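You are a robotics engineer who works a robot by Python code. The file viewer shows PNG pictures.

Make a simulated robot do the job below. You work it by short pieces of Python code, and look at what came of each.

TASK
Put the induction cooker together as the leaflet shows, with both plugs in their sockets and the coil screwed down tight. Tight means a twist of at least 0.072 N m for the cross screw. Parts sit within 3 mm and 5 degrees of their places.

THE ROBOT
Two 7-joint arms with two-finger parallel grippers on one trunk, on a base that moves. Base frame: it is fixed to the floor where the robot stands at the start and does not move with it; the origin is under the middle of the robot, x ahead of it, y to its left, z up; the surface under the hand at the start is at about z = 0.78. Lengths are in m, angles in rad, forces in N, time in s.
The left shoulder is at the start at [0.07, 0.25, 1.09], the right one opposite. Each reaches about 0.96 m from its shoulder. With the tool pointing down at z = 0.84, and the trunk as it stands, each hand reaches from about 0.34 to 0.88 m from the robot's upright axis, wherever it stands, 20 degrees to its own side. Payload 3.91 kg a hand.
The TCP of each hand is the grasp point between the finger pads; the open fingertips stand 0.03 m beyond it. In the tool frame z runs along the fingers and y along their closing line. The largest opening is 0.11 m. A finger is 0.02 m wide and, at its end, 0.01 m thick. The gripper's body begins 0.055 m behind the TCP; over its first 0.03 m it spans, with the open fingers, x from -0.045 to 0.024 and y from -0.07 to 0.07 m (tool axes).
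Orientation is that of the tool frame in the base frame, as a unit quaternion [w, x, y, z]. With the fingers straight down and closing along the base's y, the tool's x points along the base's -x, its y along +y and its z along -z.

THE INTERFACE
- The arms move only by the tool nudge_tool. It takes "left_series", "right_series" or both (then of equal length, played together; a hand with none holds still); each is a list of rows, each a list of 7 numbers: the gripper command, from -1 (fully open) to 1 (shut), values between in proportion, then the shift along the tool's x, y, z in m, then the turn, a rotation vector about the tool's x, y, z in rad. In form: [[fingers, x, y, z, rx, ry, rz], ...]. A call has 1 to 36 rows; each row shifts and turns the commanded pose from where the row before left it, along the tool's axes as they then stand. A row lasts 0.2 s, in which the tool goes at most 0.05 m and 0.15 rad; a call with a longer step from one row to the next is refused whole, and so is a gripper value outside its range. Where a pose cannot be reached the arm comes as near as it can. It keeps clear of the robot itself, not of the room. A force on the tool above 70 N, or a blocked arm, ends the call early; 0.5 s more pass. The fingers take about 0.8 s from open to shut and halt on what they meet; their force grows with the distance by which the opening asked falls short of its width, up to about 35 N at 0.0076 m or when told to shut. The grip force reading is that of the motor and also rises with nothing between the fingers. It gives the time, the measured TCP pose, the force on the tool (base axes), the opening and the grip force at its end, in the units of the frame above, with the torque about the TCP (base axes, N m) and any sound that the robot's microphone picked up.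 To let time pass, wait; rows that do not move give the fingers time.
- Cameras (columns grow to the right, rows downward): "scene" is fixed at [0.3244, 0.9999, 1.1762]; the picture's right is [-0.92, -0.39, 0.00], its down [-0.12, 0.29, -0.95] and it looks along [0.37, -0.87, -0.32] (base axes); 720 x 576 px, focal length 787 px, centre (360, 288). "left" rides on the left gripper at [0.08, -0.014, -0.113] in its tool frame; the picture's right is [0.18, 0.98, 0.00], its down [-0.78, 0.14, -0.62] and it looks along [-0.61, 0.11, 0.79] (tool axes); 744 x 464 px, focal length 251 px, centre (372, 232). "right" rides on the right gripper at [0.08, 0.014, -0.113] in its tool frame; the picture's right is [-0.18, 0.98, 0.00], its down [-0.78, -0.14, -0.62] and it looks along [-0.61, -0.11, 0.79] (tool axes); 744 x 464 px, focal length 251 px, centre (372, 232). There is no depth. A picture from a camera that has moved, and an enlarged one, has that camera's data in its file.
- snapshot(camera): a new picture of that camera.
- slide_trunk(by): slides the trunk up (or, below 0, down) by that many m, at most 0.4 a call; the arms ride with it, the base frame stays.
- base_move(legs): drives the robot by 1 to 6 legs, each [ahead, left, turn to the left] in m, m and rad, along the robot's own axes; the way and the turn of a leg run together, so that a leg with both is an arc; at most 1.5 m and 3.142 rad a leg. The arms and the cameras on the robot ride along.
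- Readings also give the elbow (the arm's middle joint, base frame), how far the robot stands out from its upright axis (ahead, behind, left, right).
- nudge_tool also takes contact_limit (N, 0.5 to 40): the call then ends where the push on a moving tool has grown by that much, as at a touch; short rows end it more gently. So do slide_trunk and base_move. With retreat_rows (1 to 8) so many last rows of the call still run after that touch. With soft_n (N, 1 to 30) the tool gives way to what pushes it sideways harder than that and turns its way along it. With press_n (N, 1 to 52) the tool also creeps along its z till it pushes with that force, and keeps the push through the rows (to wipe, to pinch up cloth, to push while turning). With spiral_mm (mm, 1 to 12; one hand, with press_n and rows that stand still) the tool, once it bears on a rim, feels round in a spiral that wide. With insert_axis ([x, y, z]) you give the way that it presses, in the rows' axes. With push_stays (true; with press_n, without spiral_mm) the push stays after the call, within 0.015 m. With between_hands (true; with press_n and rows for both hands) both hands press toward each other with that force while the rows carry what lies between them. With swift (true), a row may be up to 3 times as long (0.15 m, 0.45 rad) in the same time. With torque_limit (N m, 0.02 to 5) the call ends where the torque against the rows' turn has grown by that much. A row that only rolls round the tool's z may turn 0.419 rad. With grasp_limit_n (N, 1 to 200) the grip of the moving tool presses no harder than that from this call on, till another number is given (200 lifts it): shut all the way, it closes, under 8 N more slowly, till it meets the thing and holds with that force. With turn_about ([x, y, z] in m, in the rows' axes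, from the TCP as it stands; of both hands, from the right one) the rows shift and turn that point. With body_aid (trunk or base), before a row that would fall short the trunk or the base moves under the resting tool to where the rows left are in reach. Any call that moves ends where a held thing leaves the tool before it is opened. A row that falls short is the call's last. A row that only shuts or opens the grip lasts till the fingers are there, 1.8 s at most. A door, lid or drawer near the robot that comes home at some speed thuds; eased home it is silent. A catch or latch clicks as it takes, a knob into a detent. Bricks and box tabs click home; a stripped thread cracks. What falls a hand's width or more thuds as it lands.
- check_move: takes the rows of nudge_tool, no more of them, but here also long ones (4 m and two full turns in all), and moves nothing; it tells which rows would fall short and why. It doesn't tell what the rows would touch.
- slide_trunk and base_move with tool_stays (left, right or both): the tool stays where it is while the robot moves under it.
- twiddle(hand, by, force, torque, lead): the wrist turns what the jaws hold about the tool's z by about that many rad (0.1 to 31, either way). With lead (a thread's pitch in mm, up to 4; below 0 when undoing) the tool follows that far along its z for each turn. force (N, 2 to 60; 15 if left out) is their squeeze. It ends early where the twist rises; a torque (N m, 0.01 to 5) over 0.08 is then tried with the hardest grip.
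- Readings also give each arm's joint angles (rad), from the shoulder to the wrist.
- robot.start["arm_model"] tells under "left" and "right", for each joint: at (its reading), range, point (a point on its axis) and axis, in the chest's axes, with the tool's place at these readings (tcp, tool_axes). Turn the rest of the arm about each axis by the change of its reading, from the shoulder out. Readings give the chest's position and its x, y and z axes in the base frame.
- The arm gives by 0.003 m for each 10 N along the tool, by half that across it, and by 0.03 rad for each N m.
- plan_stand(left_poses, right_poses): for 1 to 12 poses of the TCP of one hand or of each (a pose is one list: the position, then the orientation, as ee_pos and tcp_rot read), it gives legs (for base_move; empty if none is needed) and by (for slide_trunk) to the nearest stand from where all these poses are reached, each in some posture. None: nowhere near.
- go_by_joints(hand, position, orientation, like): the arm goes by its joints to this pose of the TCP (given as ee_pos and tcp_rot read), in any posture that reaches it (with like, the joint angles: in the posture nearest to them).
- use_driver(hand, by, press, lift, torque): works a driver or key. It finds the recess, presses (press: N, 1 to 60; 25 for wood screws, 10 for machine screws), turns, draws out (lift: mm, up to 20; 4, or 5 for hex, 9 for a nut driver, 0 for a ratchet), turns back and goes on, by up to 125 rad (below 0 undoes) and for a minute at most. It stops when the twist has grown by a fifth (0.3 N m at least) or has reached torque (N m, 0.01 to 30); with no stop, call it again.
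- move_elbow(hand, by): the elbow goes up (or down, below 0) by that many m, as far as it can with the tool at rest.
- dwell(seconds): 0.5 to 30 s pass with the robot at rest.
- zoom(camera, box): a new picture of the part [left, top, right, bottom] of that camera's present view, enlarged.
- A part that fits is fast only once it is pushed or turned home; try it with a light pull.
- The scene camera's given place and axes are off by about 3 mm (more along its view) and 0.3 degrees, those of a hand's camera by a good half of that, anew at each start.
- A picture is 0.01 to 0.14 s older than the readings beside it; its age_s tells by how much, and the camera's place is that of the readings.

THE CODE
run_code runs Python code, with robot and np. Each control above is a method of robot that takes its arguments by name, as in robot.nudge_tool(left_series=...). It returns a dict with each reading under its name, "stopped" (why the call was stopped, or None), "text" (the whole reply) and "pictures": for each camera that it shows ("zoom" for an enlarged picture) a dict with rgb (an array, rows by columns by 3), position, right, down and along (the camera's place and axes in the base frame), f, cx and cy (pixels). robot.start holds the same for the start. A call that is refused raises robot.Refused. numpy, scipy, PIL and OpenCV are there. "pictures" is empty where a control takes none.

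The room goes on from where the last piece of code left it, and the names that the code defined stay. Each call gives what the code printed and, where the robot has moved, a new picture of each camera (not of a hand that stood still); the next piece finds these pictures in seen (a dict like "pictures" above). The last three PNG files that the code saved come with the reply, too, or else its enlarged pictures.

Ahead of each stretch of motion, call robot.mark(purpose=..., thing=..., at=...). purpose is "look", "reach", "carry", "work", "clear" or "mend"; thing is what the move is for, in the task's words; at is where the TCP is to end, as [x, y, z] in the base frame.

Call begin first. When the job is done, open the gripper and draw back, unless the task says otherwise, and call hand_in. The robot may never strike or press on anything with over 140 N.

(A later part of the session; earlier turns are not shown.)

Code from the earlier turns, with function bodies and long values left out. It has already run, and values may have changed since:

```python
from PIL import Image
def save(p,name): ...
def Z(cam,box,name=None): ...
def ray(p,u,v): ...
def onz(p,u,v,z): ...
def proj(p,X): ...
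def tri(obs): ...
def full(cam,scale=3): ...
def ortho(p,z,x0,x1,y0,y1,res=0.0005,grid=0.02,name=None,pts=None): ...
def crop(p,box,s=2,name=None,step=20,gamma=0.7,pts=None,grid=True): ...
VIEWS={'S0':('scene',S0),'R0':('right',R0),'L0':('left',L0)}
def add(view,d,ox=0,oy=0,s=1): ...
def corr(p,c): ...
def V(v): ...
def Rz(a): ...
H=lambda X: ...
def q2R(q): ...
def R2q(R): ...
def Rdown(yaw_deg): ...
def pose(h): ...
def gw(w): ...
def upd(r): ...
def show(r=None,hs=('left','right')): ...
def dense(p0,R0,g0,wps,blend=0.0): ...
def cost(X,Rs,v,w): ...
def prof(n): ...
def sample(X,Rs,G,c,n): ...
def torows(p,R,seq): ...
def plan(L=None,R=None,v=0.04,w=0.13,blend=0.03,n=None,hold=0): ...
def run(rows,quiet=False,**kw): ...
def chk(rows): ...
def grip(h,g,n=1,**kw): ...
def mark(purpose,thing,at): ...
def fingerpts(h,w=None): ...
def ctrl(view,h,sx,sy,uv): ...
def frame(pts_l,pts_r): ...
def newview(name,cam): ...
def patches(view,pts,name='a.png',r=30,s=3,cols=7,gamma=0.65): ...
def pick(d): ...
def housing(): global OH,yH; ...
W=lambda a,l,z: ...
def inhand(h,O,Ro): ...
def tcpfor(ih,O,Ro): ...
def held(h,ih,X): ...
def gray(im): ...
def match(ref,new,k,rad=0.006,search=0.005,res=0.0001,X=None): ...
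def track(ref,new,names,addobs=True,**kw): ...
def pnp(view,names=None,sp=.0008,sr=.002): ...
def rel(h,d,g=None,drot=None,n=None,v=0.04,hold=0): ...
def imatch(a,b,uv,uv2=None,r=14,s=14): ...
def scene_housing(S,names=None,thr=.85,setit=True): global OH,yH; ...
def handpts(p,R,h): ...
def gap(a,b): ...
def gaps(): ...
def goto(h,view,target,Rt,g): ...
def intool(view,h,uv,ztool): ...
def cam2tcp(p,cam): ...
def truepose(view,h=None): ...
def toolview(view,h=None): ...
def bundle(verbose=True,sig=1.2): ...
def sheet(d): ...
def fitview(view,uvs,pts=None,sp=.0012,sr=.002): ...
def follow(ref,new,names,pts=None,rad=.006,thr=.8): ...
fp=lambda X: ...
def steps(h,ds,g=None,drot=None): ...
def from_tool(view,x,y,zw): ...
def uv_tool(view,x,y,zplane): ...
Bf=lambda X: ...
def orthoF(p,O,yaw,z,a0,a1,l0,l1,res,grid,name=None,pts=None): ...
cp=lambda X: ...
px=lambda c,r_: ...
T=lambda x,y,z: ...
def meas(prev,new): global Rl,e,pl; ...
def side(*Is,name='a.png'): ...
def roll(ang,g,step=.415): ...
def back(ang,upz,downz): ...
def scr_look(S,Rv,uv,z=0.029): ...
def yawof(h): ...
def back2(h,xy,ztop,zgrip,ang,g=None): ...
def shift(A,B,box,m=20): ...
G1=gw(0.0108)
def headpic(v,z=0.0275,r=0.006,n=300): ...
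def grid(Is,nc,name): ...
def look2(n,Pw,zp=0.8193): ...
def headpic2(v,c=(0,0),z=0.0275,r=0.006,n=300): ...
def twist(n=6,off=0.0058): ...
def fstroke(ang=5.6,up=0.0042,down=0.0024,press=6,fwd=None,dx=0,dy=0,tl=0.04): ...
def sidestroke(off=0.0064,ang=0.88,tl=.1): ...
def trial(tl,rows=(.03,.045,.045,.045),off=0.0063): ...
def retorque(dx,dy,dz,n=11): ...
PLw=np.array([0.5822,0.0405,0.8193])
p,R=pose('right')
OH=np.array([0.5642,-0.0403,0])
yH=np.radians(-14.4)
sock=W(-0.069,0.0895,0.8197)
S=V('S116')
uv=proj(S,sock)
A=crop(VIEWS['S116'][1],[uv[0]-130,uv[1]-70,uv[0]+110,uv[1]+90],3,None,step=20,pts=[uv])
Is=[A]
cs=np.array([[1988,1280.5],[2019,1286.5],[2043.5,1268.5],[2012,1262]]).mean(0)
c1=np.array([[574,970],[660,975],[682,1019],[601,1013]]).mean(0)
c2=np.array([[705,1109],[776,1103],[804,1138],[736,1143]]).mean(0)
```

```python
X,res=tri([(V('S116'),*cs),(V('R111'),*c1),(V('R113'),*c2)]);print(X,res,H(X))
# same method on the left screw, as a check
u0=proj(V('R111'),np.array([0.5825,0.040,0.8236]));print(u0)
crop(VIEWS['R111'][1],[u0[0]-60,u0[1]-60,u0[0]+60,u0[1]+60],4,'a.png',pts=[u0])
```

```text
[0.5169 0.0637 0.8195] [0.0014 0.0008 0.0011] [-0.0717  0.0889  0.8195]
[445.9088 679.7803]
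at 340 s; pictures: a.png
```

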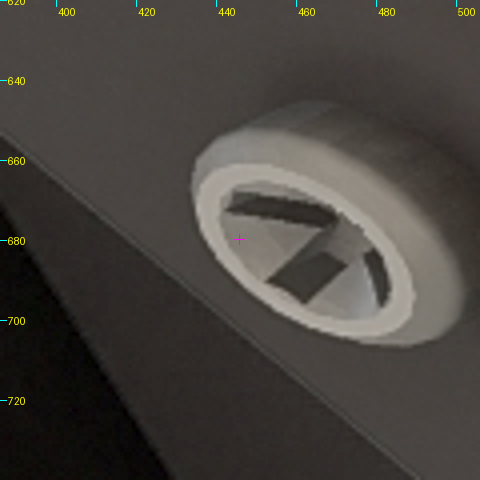

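```python
p,R=pose('right');T=np.array([0.5178,0.0635,0.8535])
mark('work','red plug',[T[0],T[1],0.843])
rows=plan(R=[(p+[-0.003,0.001,0.009],R,0.9),(T+[0.004,-0.001,0.012],Rdown(-176),1),(T,Rdown(-178),1)],v=0.02,blend=0.008)
print(np.round([s[0] for s in plan.seqs['right']],4))
r=run(rows)
pS=newview('S117','scene');pR=newview('R117','right')
p,R=pose('right')
A=crop(pS,[1940,1200,2100,1330],4.2,None,step=10)
B=ortho(toolview('R117'),-(p[2]-0.8195),-0.025,0.025,-0.025,0.025,0.05/550,0.005,None,pts=[(0,0)])
side(A,B)
```

```text
[[0.5782 0.0398 0.8641]
 [0.5634 0.0458 0.8658]
 [0.5482 0.0519 0.8657]
 [0.5331 0.058  0.8656]
 [0.5199 0.063  0.8597]
 [0.5178 0.0635 0.8535]]
stopped: None | t 341.8
right [0.5172 0.0659 0.8539] ypr [-178.05    0.23   -0.11] F [-0.1, 0.5, -0.2] T [0.02, -0.01, -0.01] w 0.0001 gf 26.9 q [ 1.2   0.7  -1.3   2.22 -1.79  1.75  1.43]
  > right joints allow a turn about the tool's z of: [1.571, -4.363]
at 342 s; pictures: scene, right, a.png
```

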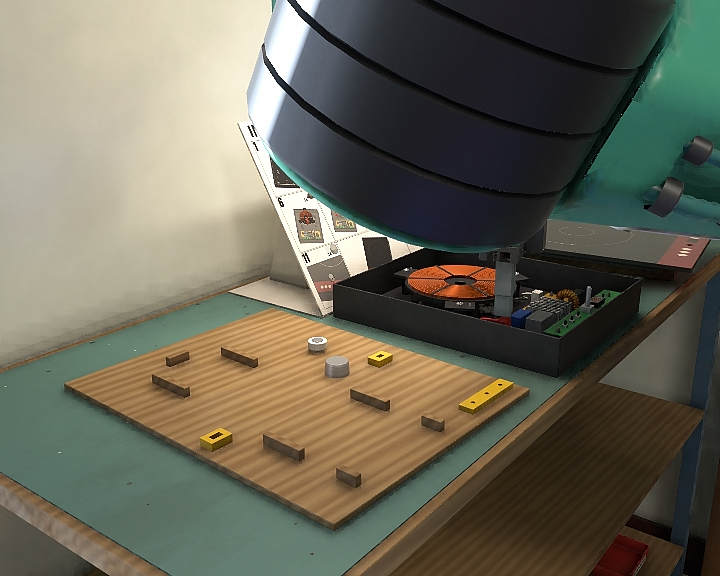

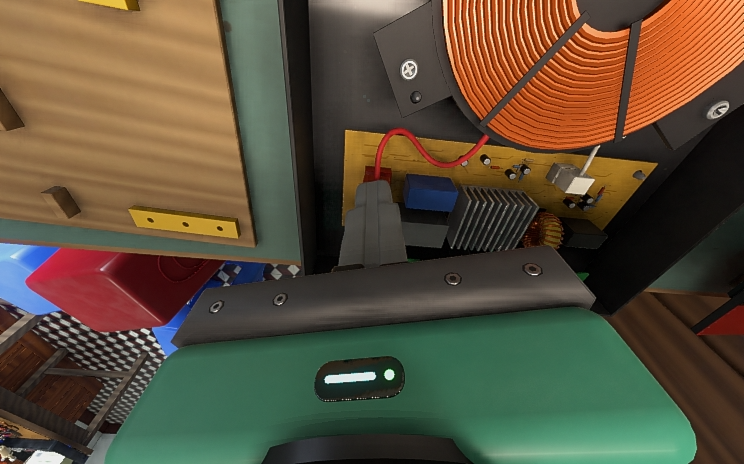

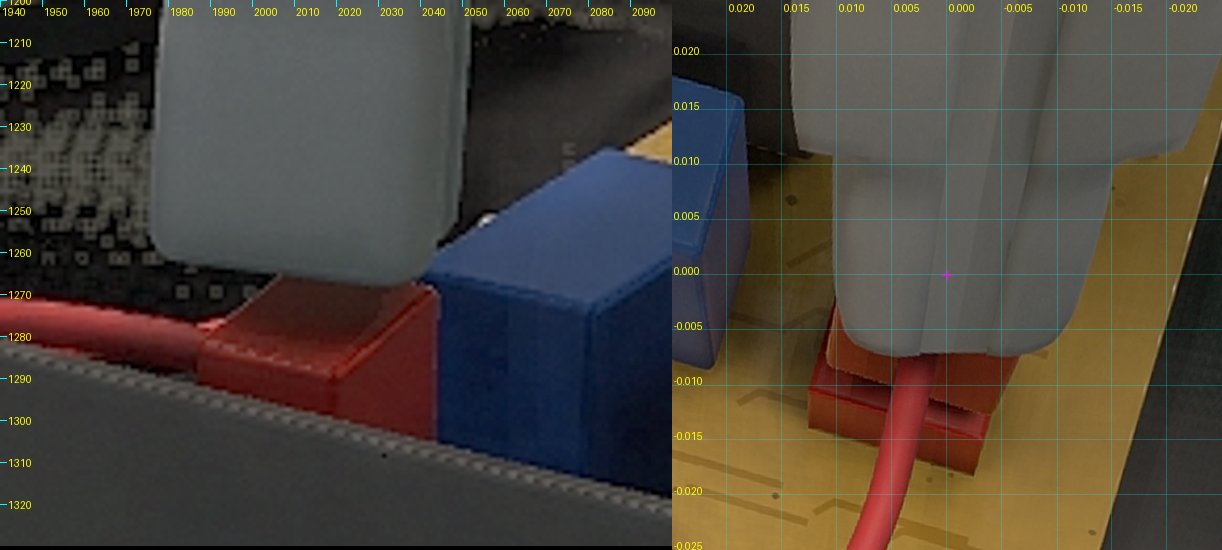

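```python
r=run({'right_series':[[1,0,0.0012,0.003,0,0,0]]+[[1,0,0,0.003,0,0,0]]*6},contact_limit=22)
pS=newview('S118','scene');pR=newview('R118','right')
p,R=pose('right')
A=crop(pS,[1940,1200,2100,1330],4.2,None,step=10)
B=ortho(toolview('R118'),-(p[2]-0.805),-0.025,0.025,-0.025,0.025,0.05/550,0.005,None,pts=[(0,0)])
side(A,B)
```

```text
stopped: stopped in row 7 (right hand): the force on the tool changed by as much as was asked; the commanded pose now lies on the row's line, as far along as the tool got | t 343.7
right [0.5184 0.0608 0.8453] ypr [-178.17    0.34    0.23] F [2.7, -2.8, 7.4] T [-0.19, -0.19, 0.0] w 0.0001 gf 27.2 q [ 1.18  0.71 -1.31  2.23 -1.81  1.74  1.42]
  > right joints allow a turn about the tool's z of: [1.571, -4.363]
  > heard: snap
  > stopped in row 7 (right hand): the force on the tool changed by as much as was asked; the commanded pose now lies on the row's line, as far along as the tool got
at 344 s; pictures: scene, right, a.png
```

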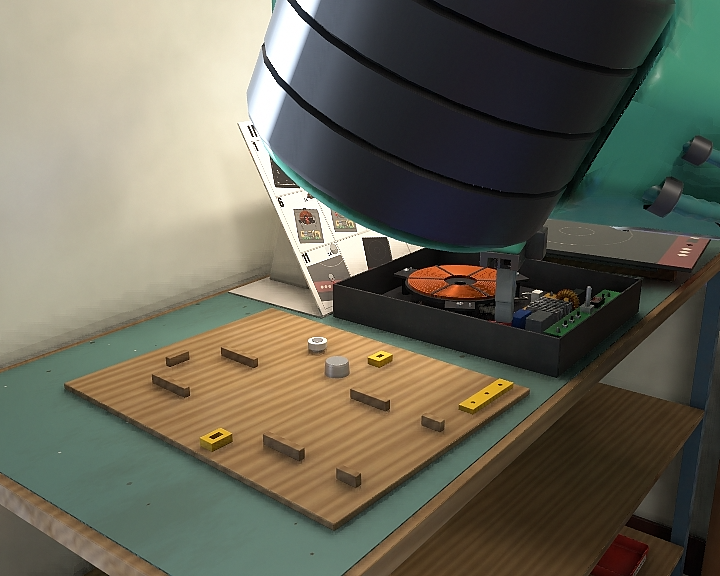

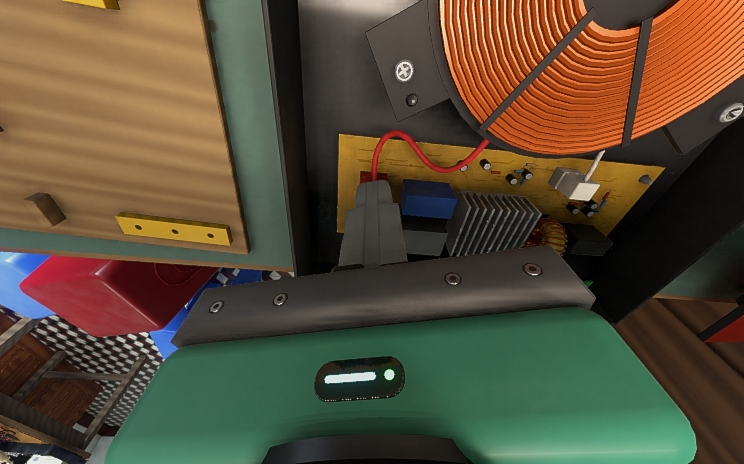

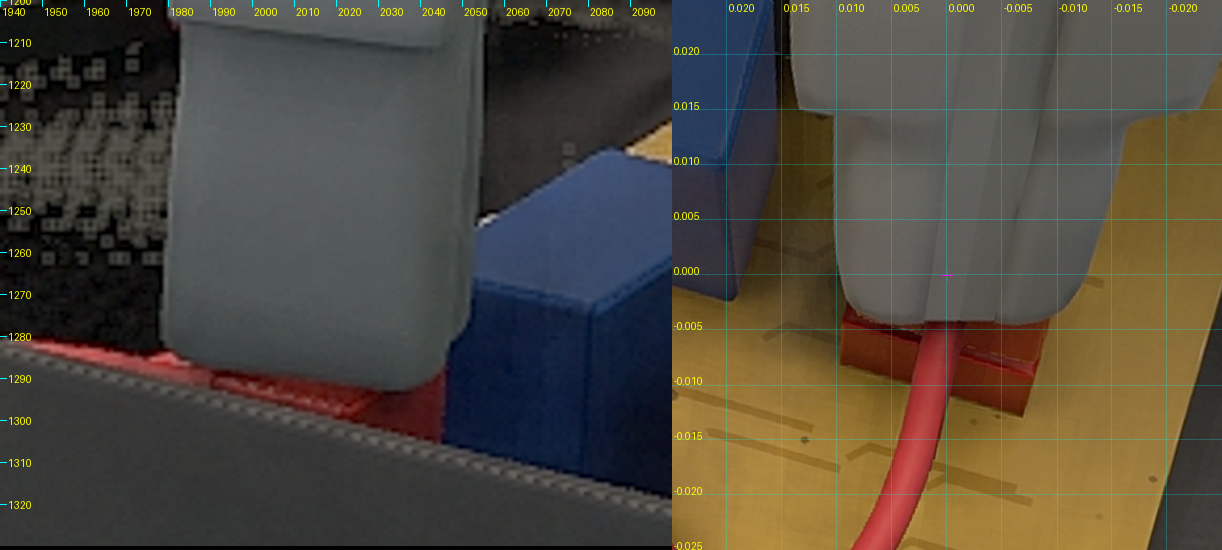

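```python
p,R=pose('right');sen=np.array([0.7265,0.182,0.802]);G36=gw(0.036)
mark('reach','sensor',[sen[0],sen[1],0.8275])
rows=plan(R=[(p+[0,0,0.02],R,1),(p+[0.012,0.008,0.042],Rdown(-176),0.9),(np.array([sen[0]-0.012,sen[1]-0.007,0.887]),Rdown(-166),G36),(np.array([sen[0],sen[1],0.848]),Rdown(-165),G36)],v=0.036,blend=0.02)
print(np.round([s[0] for s in plan.seqs['right']],4));chk(rows);g=gaps();print(g)
r=run(rows)
pS=newview('S119','scene');pR=newview('R119','right')
p,R=pose('right')
uv=proj(V('S119'),sen)
A=crop(pS,[uv[0]-100,uv[1]-110,uv[0]+100,uv[1]+60],3.3,None,step=20)
B=ortho(toolview('R119'),-(p[2]-0.802),-0.03,0.03,-0.03,0.03,0.06/560,0.005,None,pts=[(0,0)])
side(A,B)
side(crop(VIEWS['S116'][1],[1940,1200,2180,1330],2.8,None,step=20),crop(pS,[1940,1200,2180,1330],2.8,None,step=20),name='b.png')
```

```text
[[0.5203 0.0621 0.8633]
 [0.539  0.0737 0.886 ]
 [0.5679 0.0904 0.8872]
 [0.5969 0.1071 0.8872]
 [0.6259 0.1239 0.8871]
 [0.6549 0.1406 0.8871]
 [0.6838 0.1573 0.887 ]
 [0.7119 0.1735 0.8819]
 [0.7226 0.1797 0.8606]
 [0.7265 0.182  0.848 ]]
check: 10 rows; every row is in reach
[0.277 0.259 0.242 0.228 0.217 0.209 0.205 0.206 0.215 0.221]
stopped: None | t 346.9
right [0.7258 0.1839 0.8474] ypr [-165.29   -0.17   -0.48] F [1.0, 0.2, 0.0] T [0.03, 0.01, 0.0] w 0.0358 gf 0.1 q [ 1.36  0.27 -1.4   1.4  -1.79  1.65  0.85]
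  > right joints allow a turn about the tool's z of: [2.269, -3.84]
at 347 s; pictures: scene, right, a.png, b.png
```

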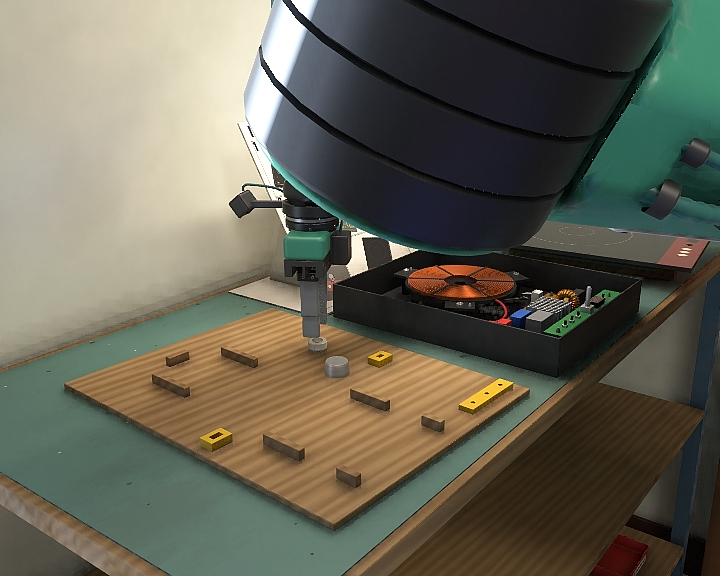

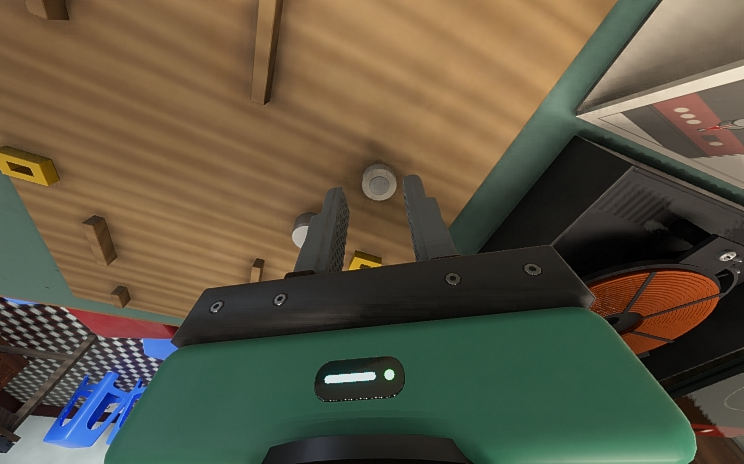

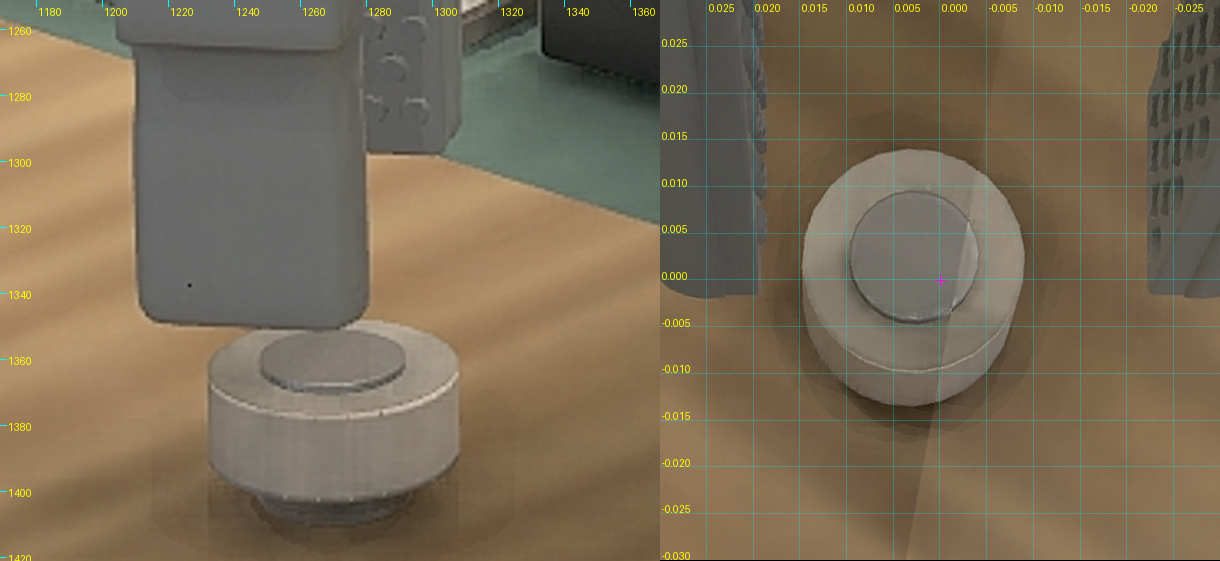

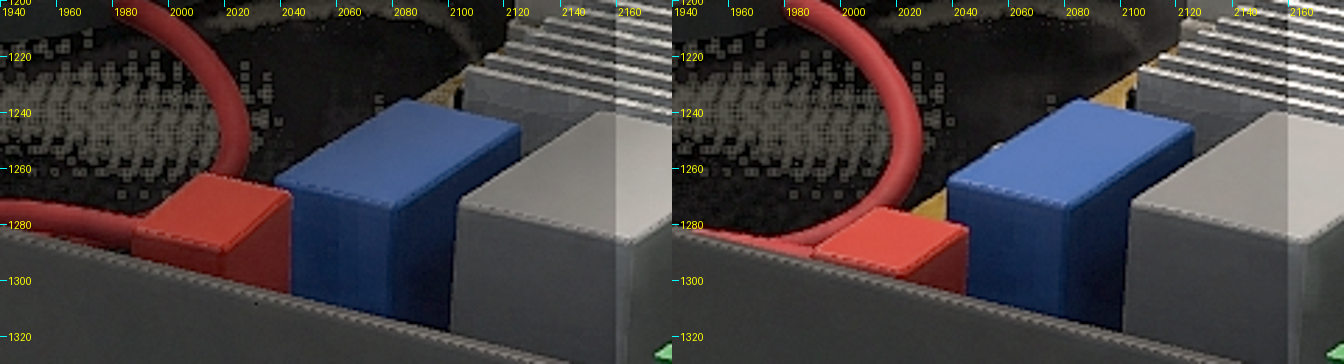

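```python
r=run({'right_series':[[G36,-0.0016,0.0022,0.007,0,0,0],[G36,0,0,0.009,0,0,0],[G36,0,0,0.005,0,0,0]]})
pS=newview('S120','scene');pR=newview('R120','right')
p,R=pose('right')
A=crop(pS,[uv[0]-100,uv[1]-90,uv[0]+100,uv[1]+80],3.3,None,step=20)
B=ortho(toolview('R120'),-(p[2]-0.801),-0.03,0.03,-0.03,0.03,0.06/560,0.005,None,pts=[(0,0)])
side(A,B)
```

```text
stopped: None | t 347.9
right [0.7248 0.1801 0.826 ] ypr [-165.29   -0.3    -0.38] F [0.5, -0.2, -0.2] T [-0.03, 0.0, 0.03] w 0.0358 gf 0.1 q [ 1.34  0.28 -1.41  1.4  -1.8   1.62  0.84]
  > right joints allow a turn about the tool's z of: [2.269, -3.84]
at 348 s; pictures: scene, right, a.png
```

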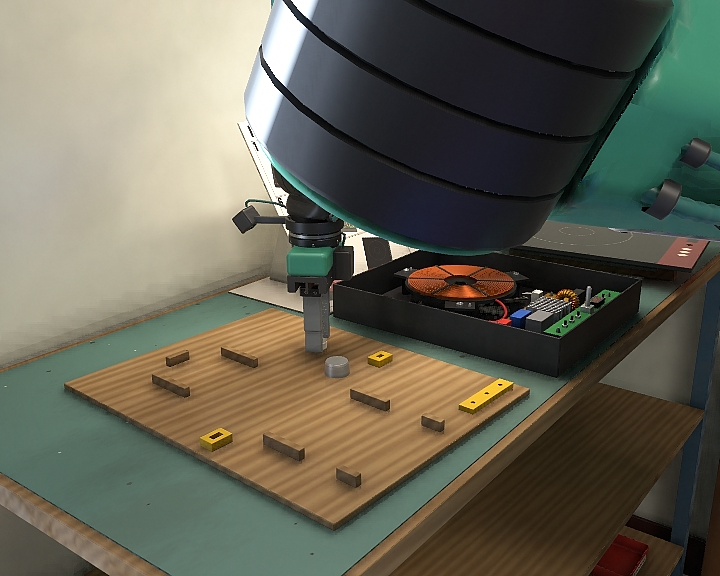

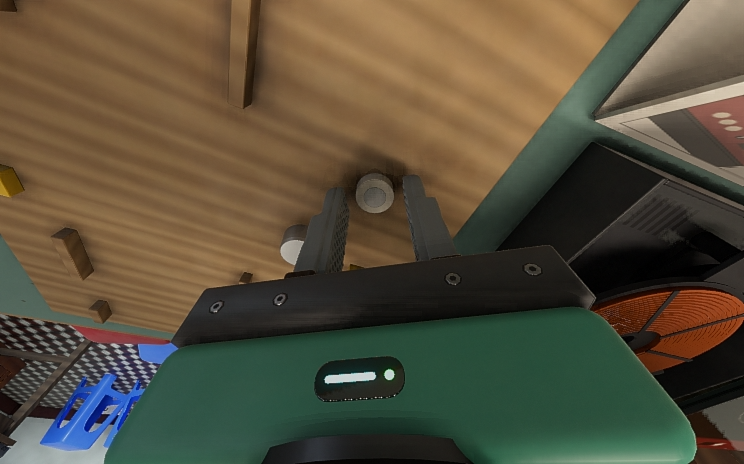

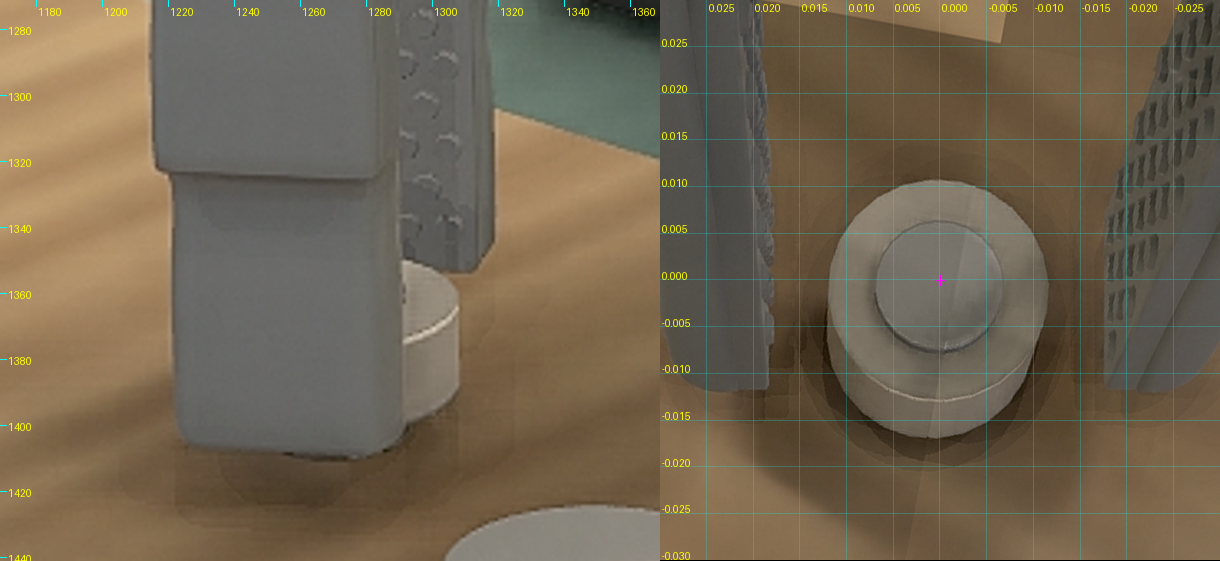

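```python
r=grip('right',1)
p,R=pose('right');C=W(0.0452,0,0.8203);print(C)
mark('carry','sensor',[C[0],C[1],0.855])
rows=plan(R=[(p+[0,0,0.02],R,1),(p+[-0.008,-0.016,0.062],Rdown(-165),1),(np.array([C[0]+0.005,C[1]+0.010,0.89]),Rdown(-165),1),(np.array([C[0]-0.001,C[1]+0.0005,0.866]),Rdown(-165),1)],v=0.036,blend=0.02)
print(np.round([s[0] for s in plan.seqs['right']],4));chk(rows)
r=run(rows)
def look3(n,Pw,zp,r=0.035,su=110):
    pS=newview('S%d'%n,'scene');pR=newview('R%d'%n,'right')
    p,R=pose('right');tv=toolview('R%d'%n)
    A=ortho(tv,-(p[2]-zp),-r,r,-r,r,2*r/600,0.005,None,pts=[(0,0)])
    uv=proj(V('S%d'%n),Pw)
    B=crop(pS,[uv[0]-su,uv[1]-su*1.1,uv[0]+su,uv[1]+su*0.6],350/su,None,step=20)
    side(B,A)
look3(121,C,0.8203)
```

```text
stopped: None | t 348.5
right [0.7242 0.1813 0.8264] ypr [-165.29   -0.41   -0.4 ] F [-0.6, 0.2, 0.0] T [0.02, -0.01, -0.04] w 0.022 gf 35.1 q [ 1.34  0.28 -1.41  1.4  -1.8   1.62  0.84]
  > right joints allow a turn about the tool's z of: [2.269, -3.84]
[ 0.608  -0.0515  0.8203]
[[ 0.7236  0.18    0.8441]
 [ 0.7187  0.1703  0.8745]
 [ 0.7064  0.1457  0.8886]
 [ 0.692   0.1167  0.8888]
 [ 0.6775  0.0877  0.889 ]
 [ 0.663   0.0587  0.8892]
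 [ 0.6485  0.0297  0.8894]
 [ 0.6341  0.0007  0.8897]
 [ 0.6196 -0.0283  0.8895]
 [ 0.6099 -0.0464  0.8777]
 [ 0.607  -0.051   0.866 ]]
check: 11 rows; every row is in reach
stopped: None | t 351.2
right [ 0.6086 -0.054   0.8661] ypr [-164.83    0.33    0.16] F [0.3, 0.4, 0.5] T [0.04, -0.02, 0.0] w 0.022 gf 35.1 q [ 1.28  0.94 -1.31  2.01 -1.72  1.66  0.78]
  > right joints allow a turn about the tool's z of: [2.269, -3.665]
at 351 s; pictures: scene, right, a.png
```

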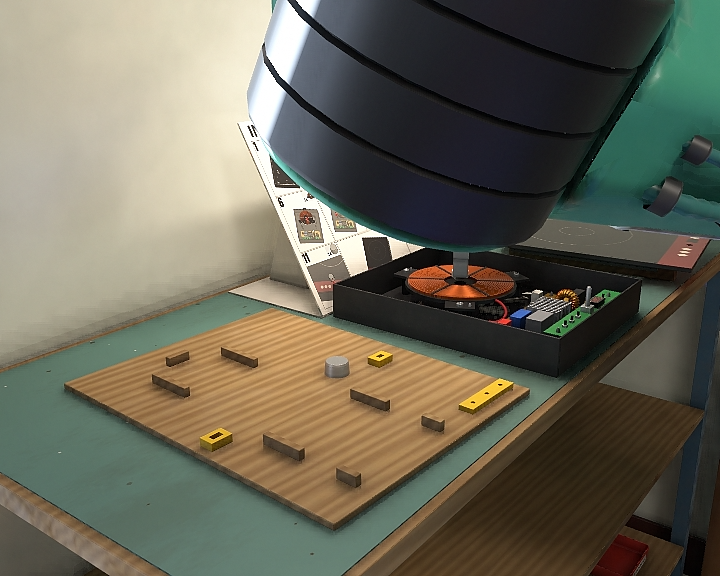

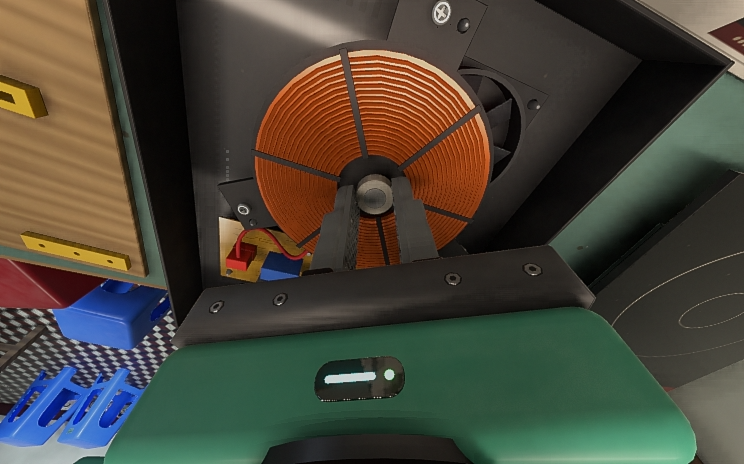

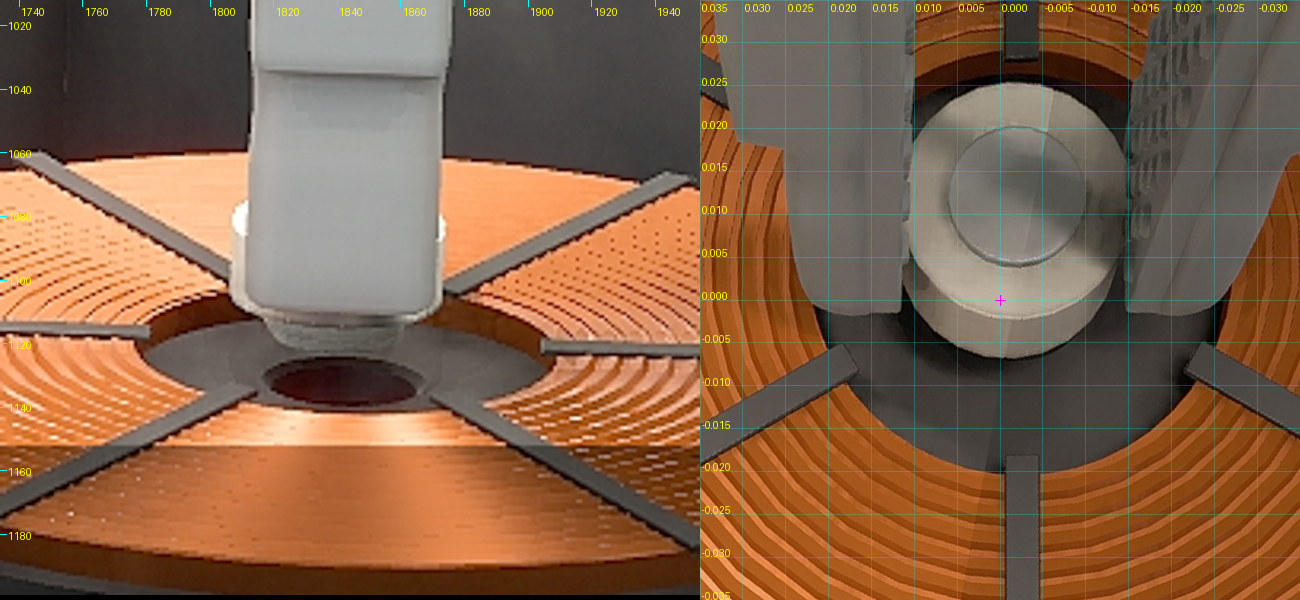

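```python
r=run({'right_series':steps('right',[[-0.0014,0.0012,-0.002],[-0.0014,0.0012,-0.004],[-0.0014,0.0012,-0.007],[-0.0014,0.0012,-0.010],[-0.0014,0.0012,-0.013]])},contact_limit=5)
look3(122,C,0.8247)
```

```text
stopped: stopped in row 5 (right hand): the force on the tool changed by as much as was asked; the commanded pose now lies on the row's line, as far along as the tool got | t 352.9
right [ 0.607  -0.0524  0.8556] ypr [-164.83    0.34    0.05] F [1.7, 1.0, -1.4] T [0.06, 0.0, -0.01] w 0.022 gf 35.2 q [ 1.27  0.94 -1.32  2.01 -1.74  1.64  0.78]
  > right joints allow a turn about the tool's z of: [2.269, -3.665]
  > heard: snap
  > stopped in row 5 (right hand): the force on the tool changed by as much as was asked; the commanded pose now lies on the row's line, as far along as the tool got
at 353 s; pictures: scene, right, a.png
```

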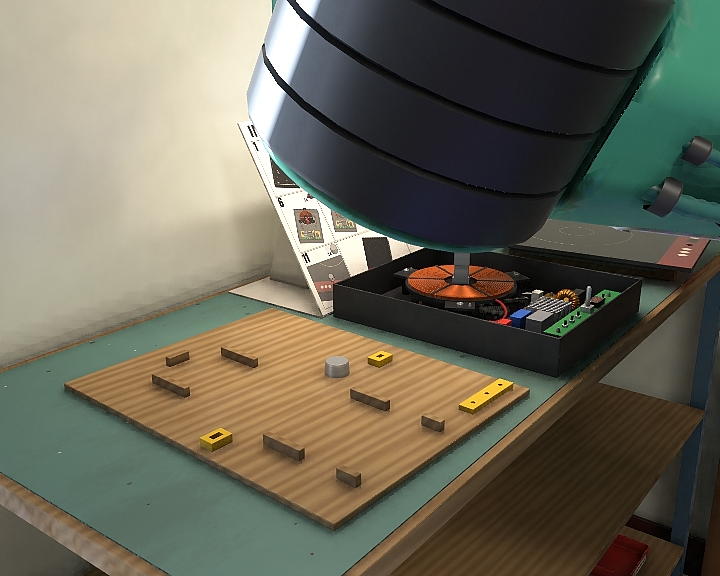

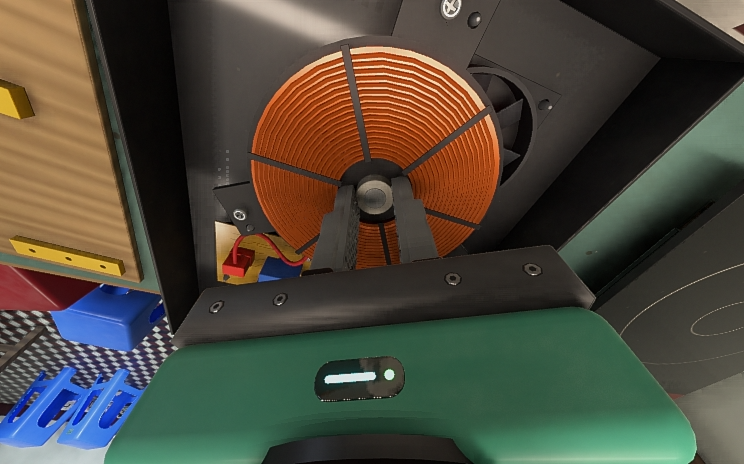

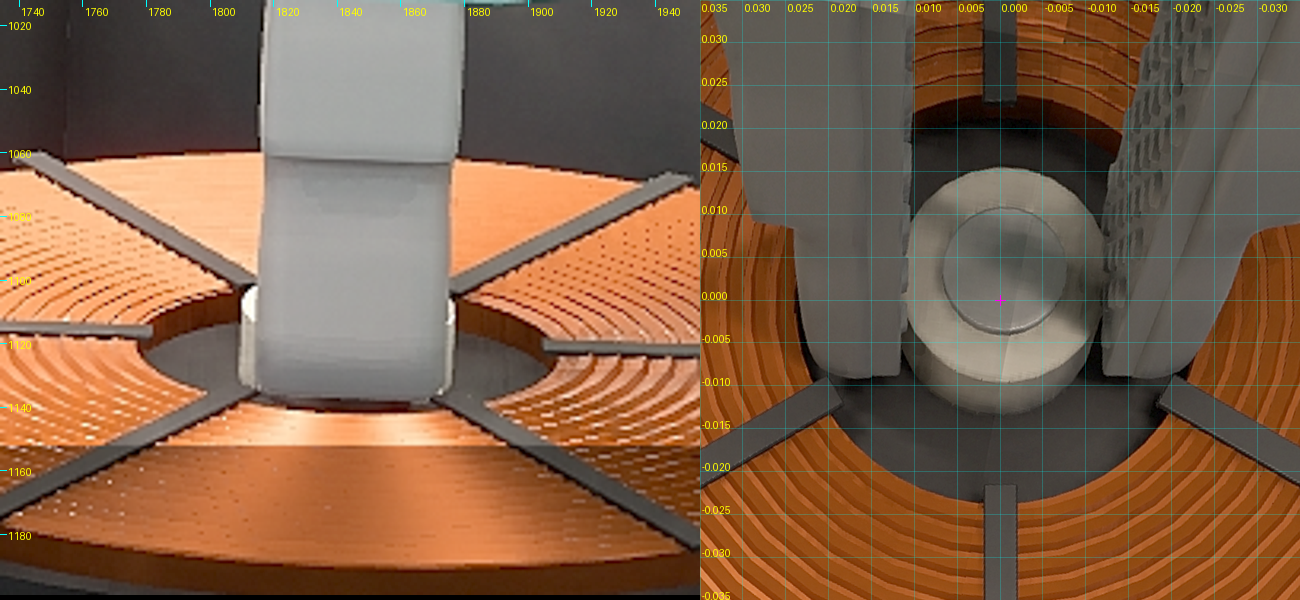

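```python
p,R=pose('right');G26=gw(0.0262)
mark('clear','sensor',[p[0]-0.01,p[1]-0.03,0.96])
r=run({'right_series':[[G26,0,0,0,0,0,0]]},quiet=True)
rows=plan(R=[(p+[0,0,0.02],R,G26),(p+[-0.015,-0.03,0.10],R,G26)],v=0.03,blend=0.015)
r=run(rows)
pS=newview('S123','scene');pR=newview('R123','right')
Image.fromarray(pR['rgb']).resize((1488,928)).save('a.png')
crop(pS,[1300,950,2600,1550],1.1,'b.png',step=100)
```

```text
stopped: None | t 355.9
right [ 0.5907 -0.0853  0.9561] ypr [-164.83    0.14   -0.21] F [-0.4, -0.1, -0.1] T [0.02, -0.03, 0.02] w 0.0261 gf 0.0 q [ 1.4   1.02 -1.2   2.05 -1.55  1.8   0.76]
  > right joints allow a turn about the tool's z of: [2.269, -3.665]
at 356 s; pictures: scene, right, a.png, b.png
```

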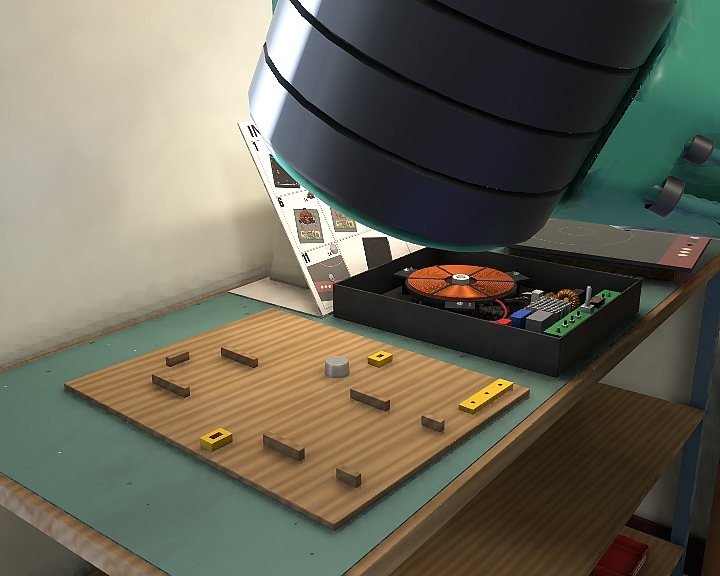

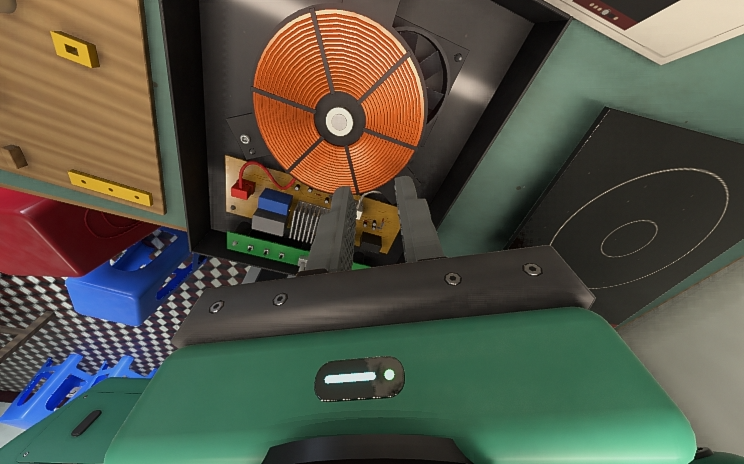

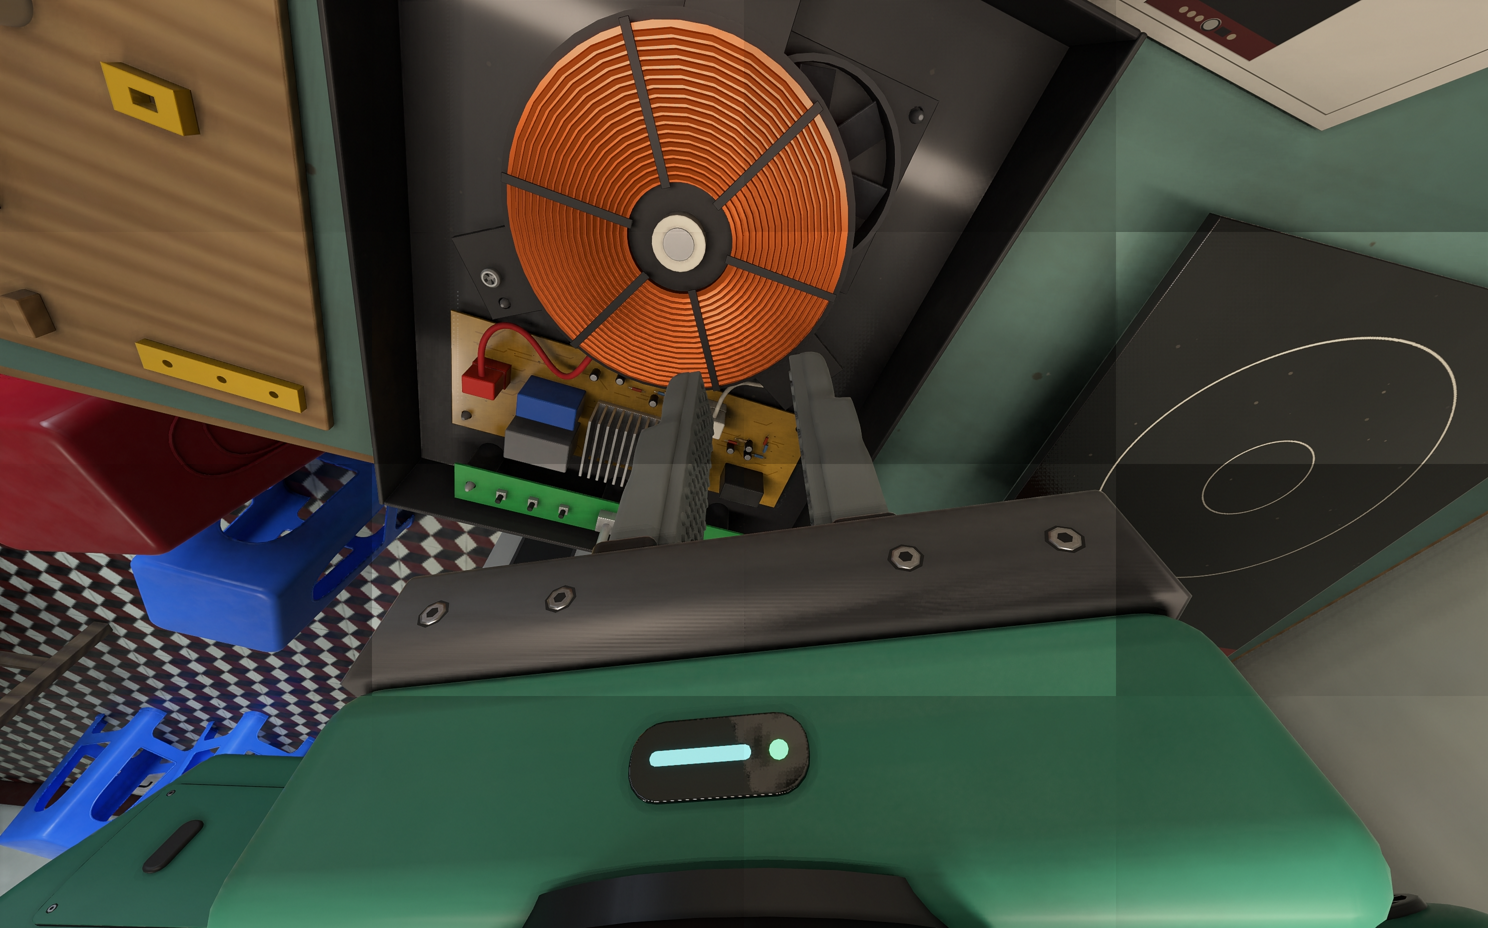

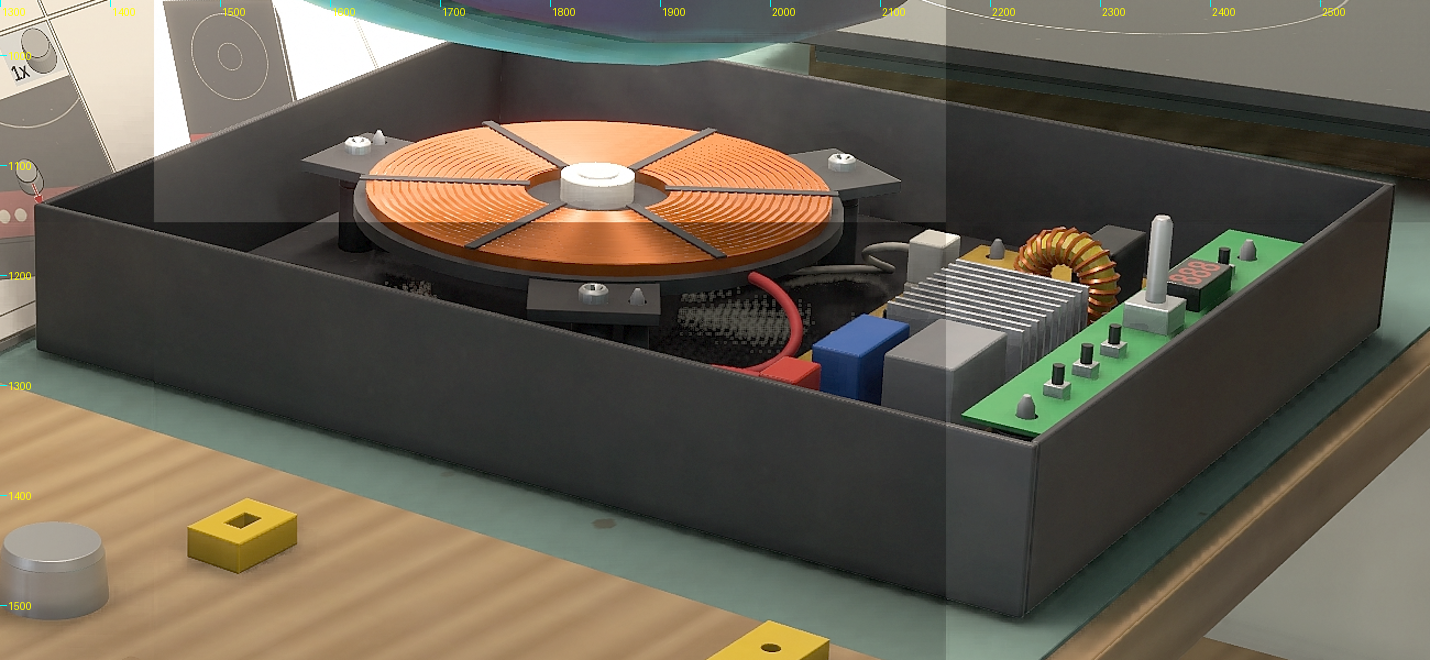

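```python
Is=[]
for k in('R121','R122','R123'):
    q=V(k);u=proj(q,W(-0.07,0.089,0.803));Is.append(crop(VIEWS[k][1],[u[0]-110,u[1]-110,u[0]+110,u[1]+110],2,None,grid=False))
side(*Is)
G0=np.array([0.45,-0.41,0.823])
c=[]
for k,(cam,p) in VIEWS.items():
    if k.startswith('Rs') or k[0]=='S':continue
    q=V(k);cs_=np.array([[0.639,-0.293,0.823],[0.602,-0.571,0.823],[0.265,-0.527,0.823],[0.302,-0.249,0.823]])
    uv=proj(q,cs_);d=(cs_-q['position'])@q['along']
    vis=[(dd>0.02 and 0<u<2976 and 0<v<1856) for (u,v),dd in zip(uv,d)]
    if sum(vis)>=3:c.append((k,vis))
print(c)
crop(VIEWS['S123'][1],[1950,800,2880,1200],1.6,'b.png',step=50,gamma=0.55)
crop(VIEWS['S0'][1],[1880,780,2880,1200],1.5,'c.png',step=50,gamma=0.55)
```

```text
[('L1', [np.True_, np.True_, np.True_, np.True_]), ('L3', [np.True_, np.True_, np.True_, np.True_]), ('L4', [np.True_, np.True_, np.True_, np.True_]), ('L5', [np.True_, np.True_, np.True_, np.True_]), ('L6', [np.True_, np.True_, np.True_, np.True_]), ('L7', [np.True_, np.True_, np.True_, np.True_]), ('L8', [np.True_, np.True_, np.True_, np.True_]), ('L9', [np.True_, np.True_, np.True_, np.True_]), ('R59', [np.True_, np.True_, np.True_, np.True_]), ('R60', [np.True_, np.True_, np.True_, np.True_]), ('R62', [np.True_, np.True_, np.True_, np.True_]), ('R64', [np.True_, np.True_, np.True_, np.True_]), ('R79', [np.True_, np.True_, np.True_, np.True_]), ('R80', [np.True_, np.True_, np.True_, np.True_]), ('R85', [np.True_, np.True_, np.True_, np.True_]), ('R86', [np.True_, np.True_, np.True_, np.True_]), ('R87', [np.True_, np.True_, np.True_, np.True_]), ('R88', [np.True_, np.True_, np.True_, np.True_]), ('R97', [np.True_, np.True_, np.True_, np.True_]), ('R98', [np.True_, np.True_, np.True_, np.True_]), ('R99', [np.True_, np.True_, np.True_, np.True_]),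 ('R100', [np.True_, np.True_, np.True_, np.True_]), ('R101', [np.True_, np.True_, np.True_, np.True_]), ('R102', [np.True_, np.True_, np.True_, np.True_]), ('R103', [np.True_, np.True_, np.True_, np.True_]), ('R104', [np.True_, np.True_, np.True_, np.True_]), ('R105', [np.True_, np.True_, np.True_, np.True_]), ('R106', [np.True_, np.False_, np.True_, np.True_]), ('R107', [np.True_, np.False_, np.True_, np.True_]), ('R108', [np.True_, np.False_, np.True_, np.True_]), ('R109', [np.True_, np.False_, np.True_, np.True_]), ('R110', [np.True_, np.False_, np.True_, np.True_]), ('R123', [np.True_, np.False_, np.True_, np.True_])]
at 356 s; pictures: a.png, b.png, c.png
```

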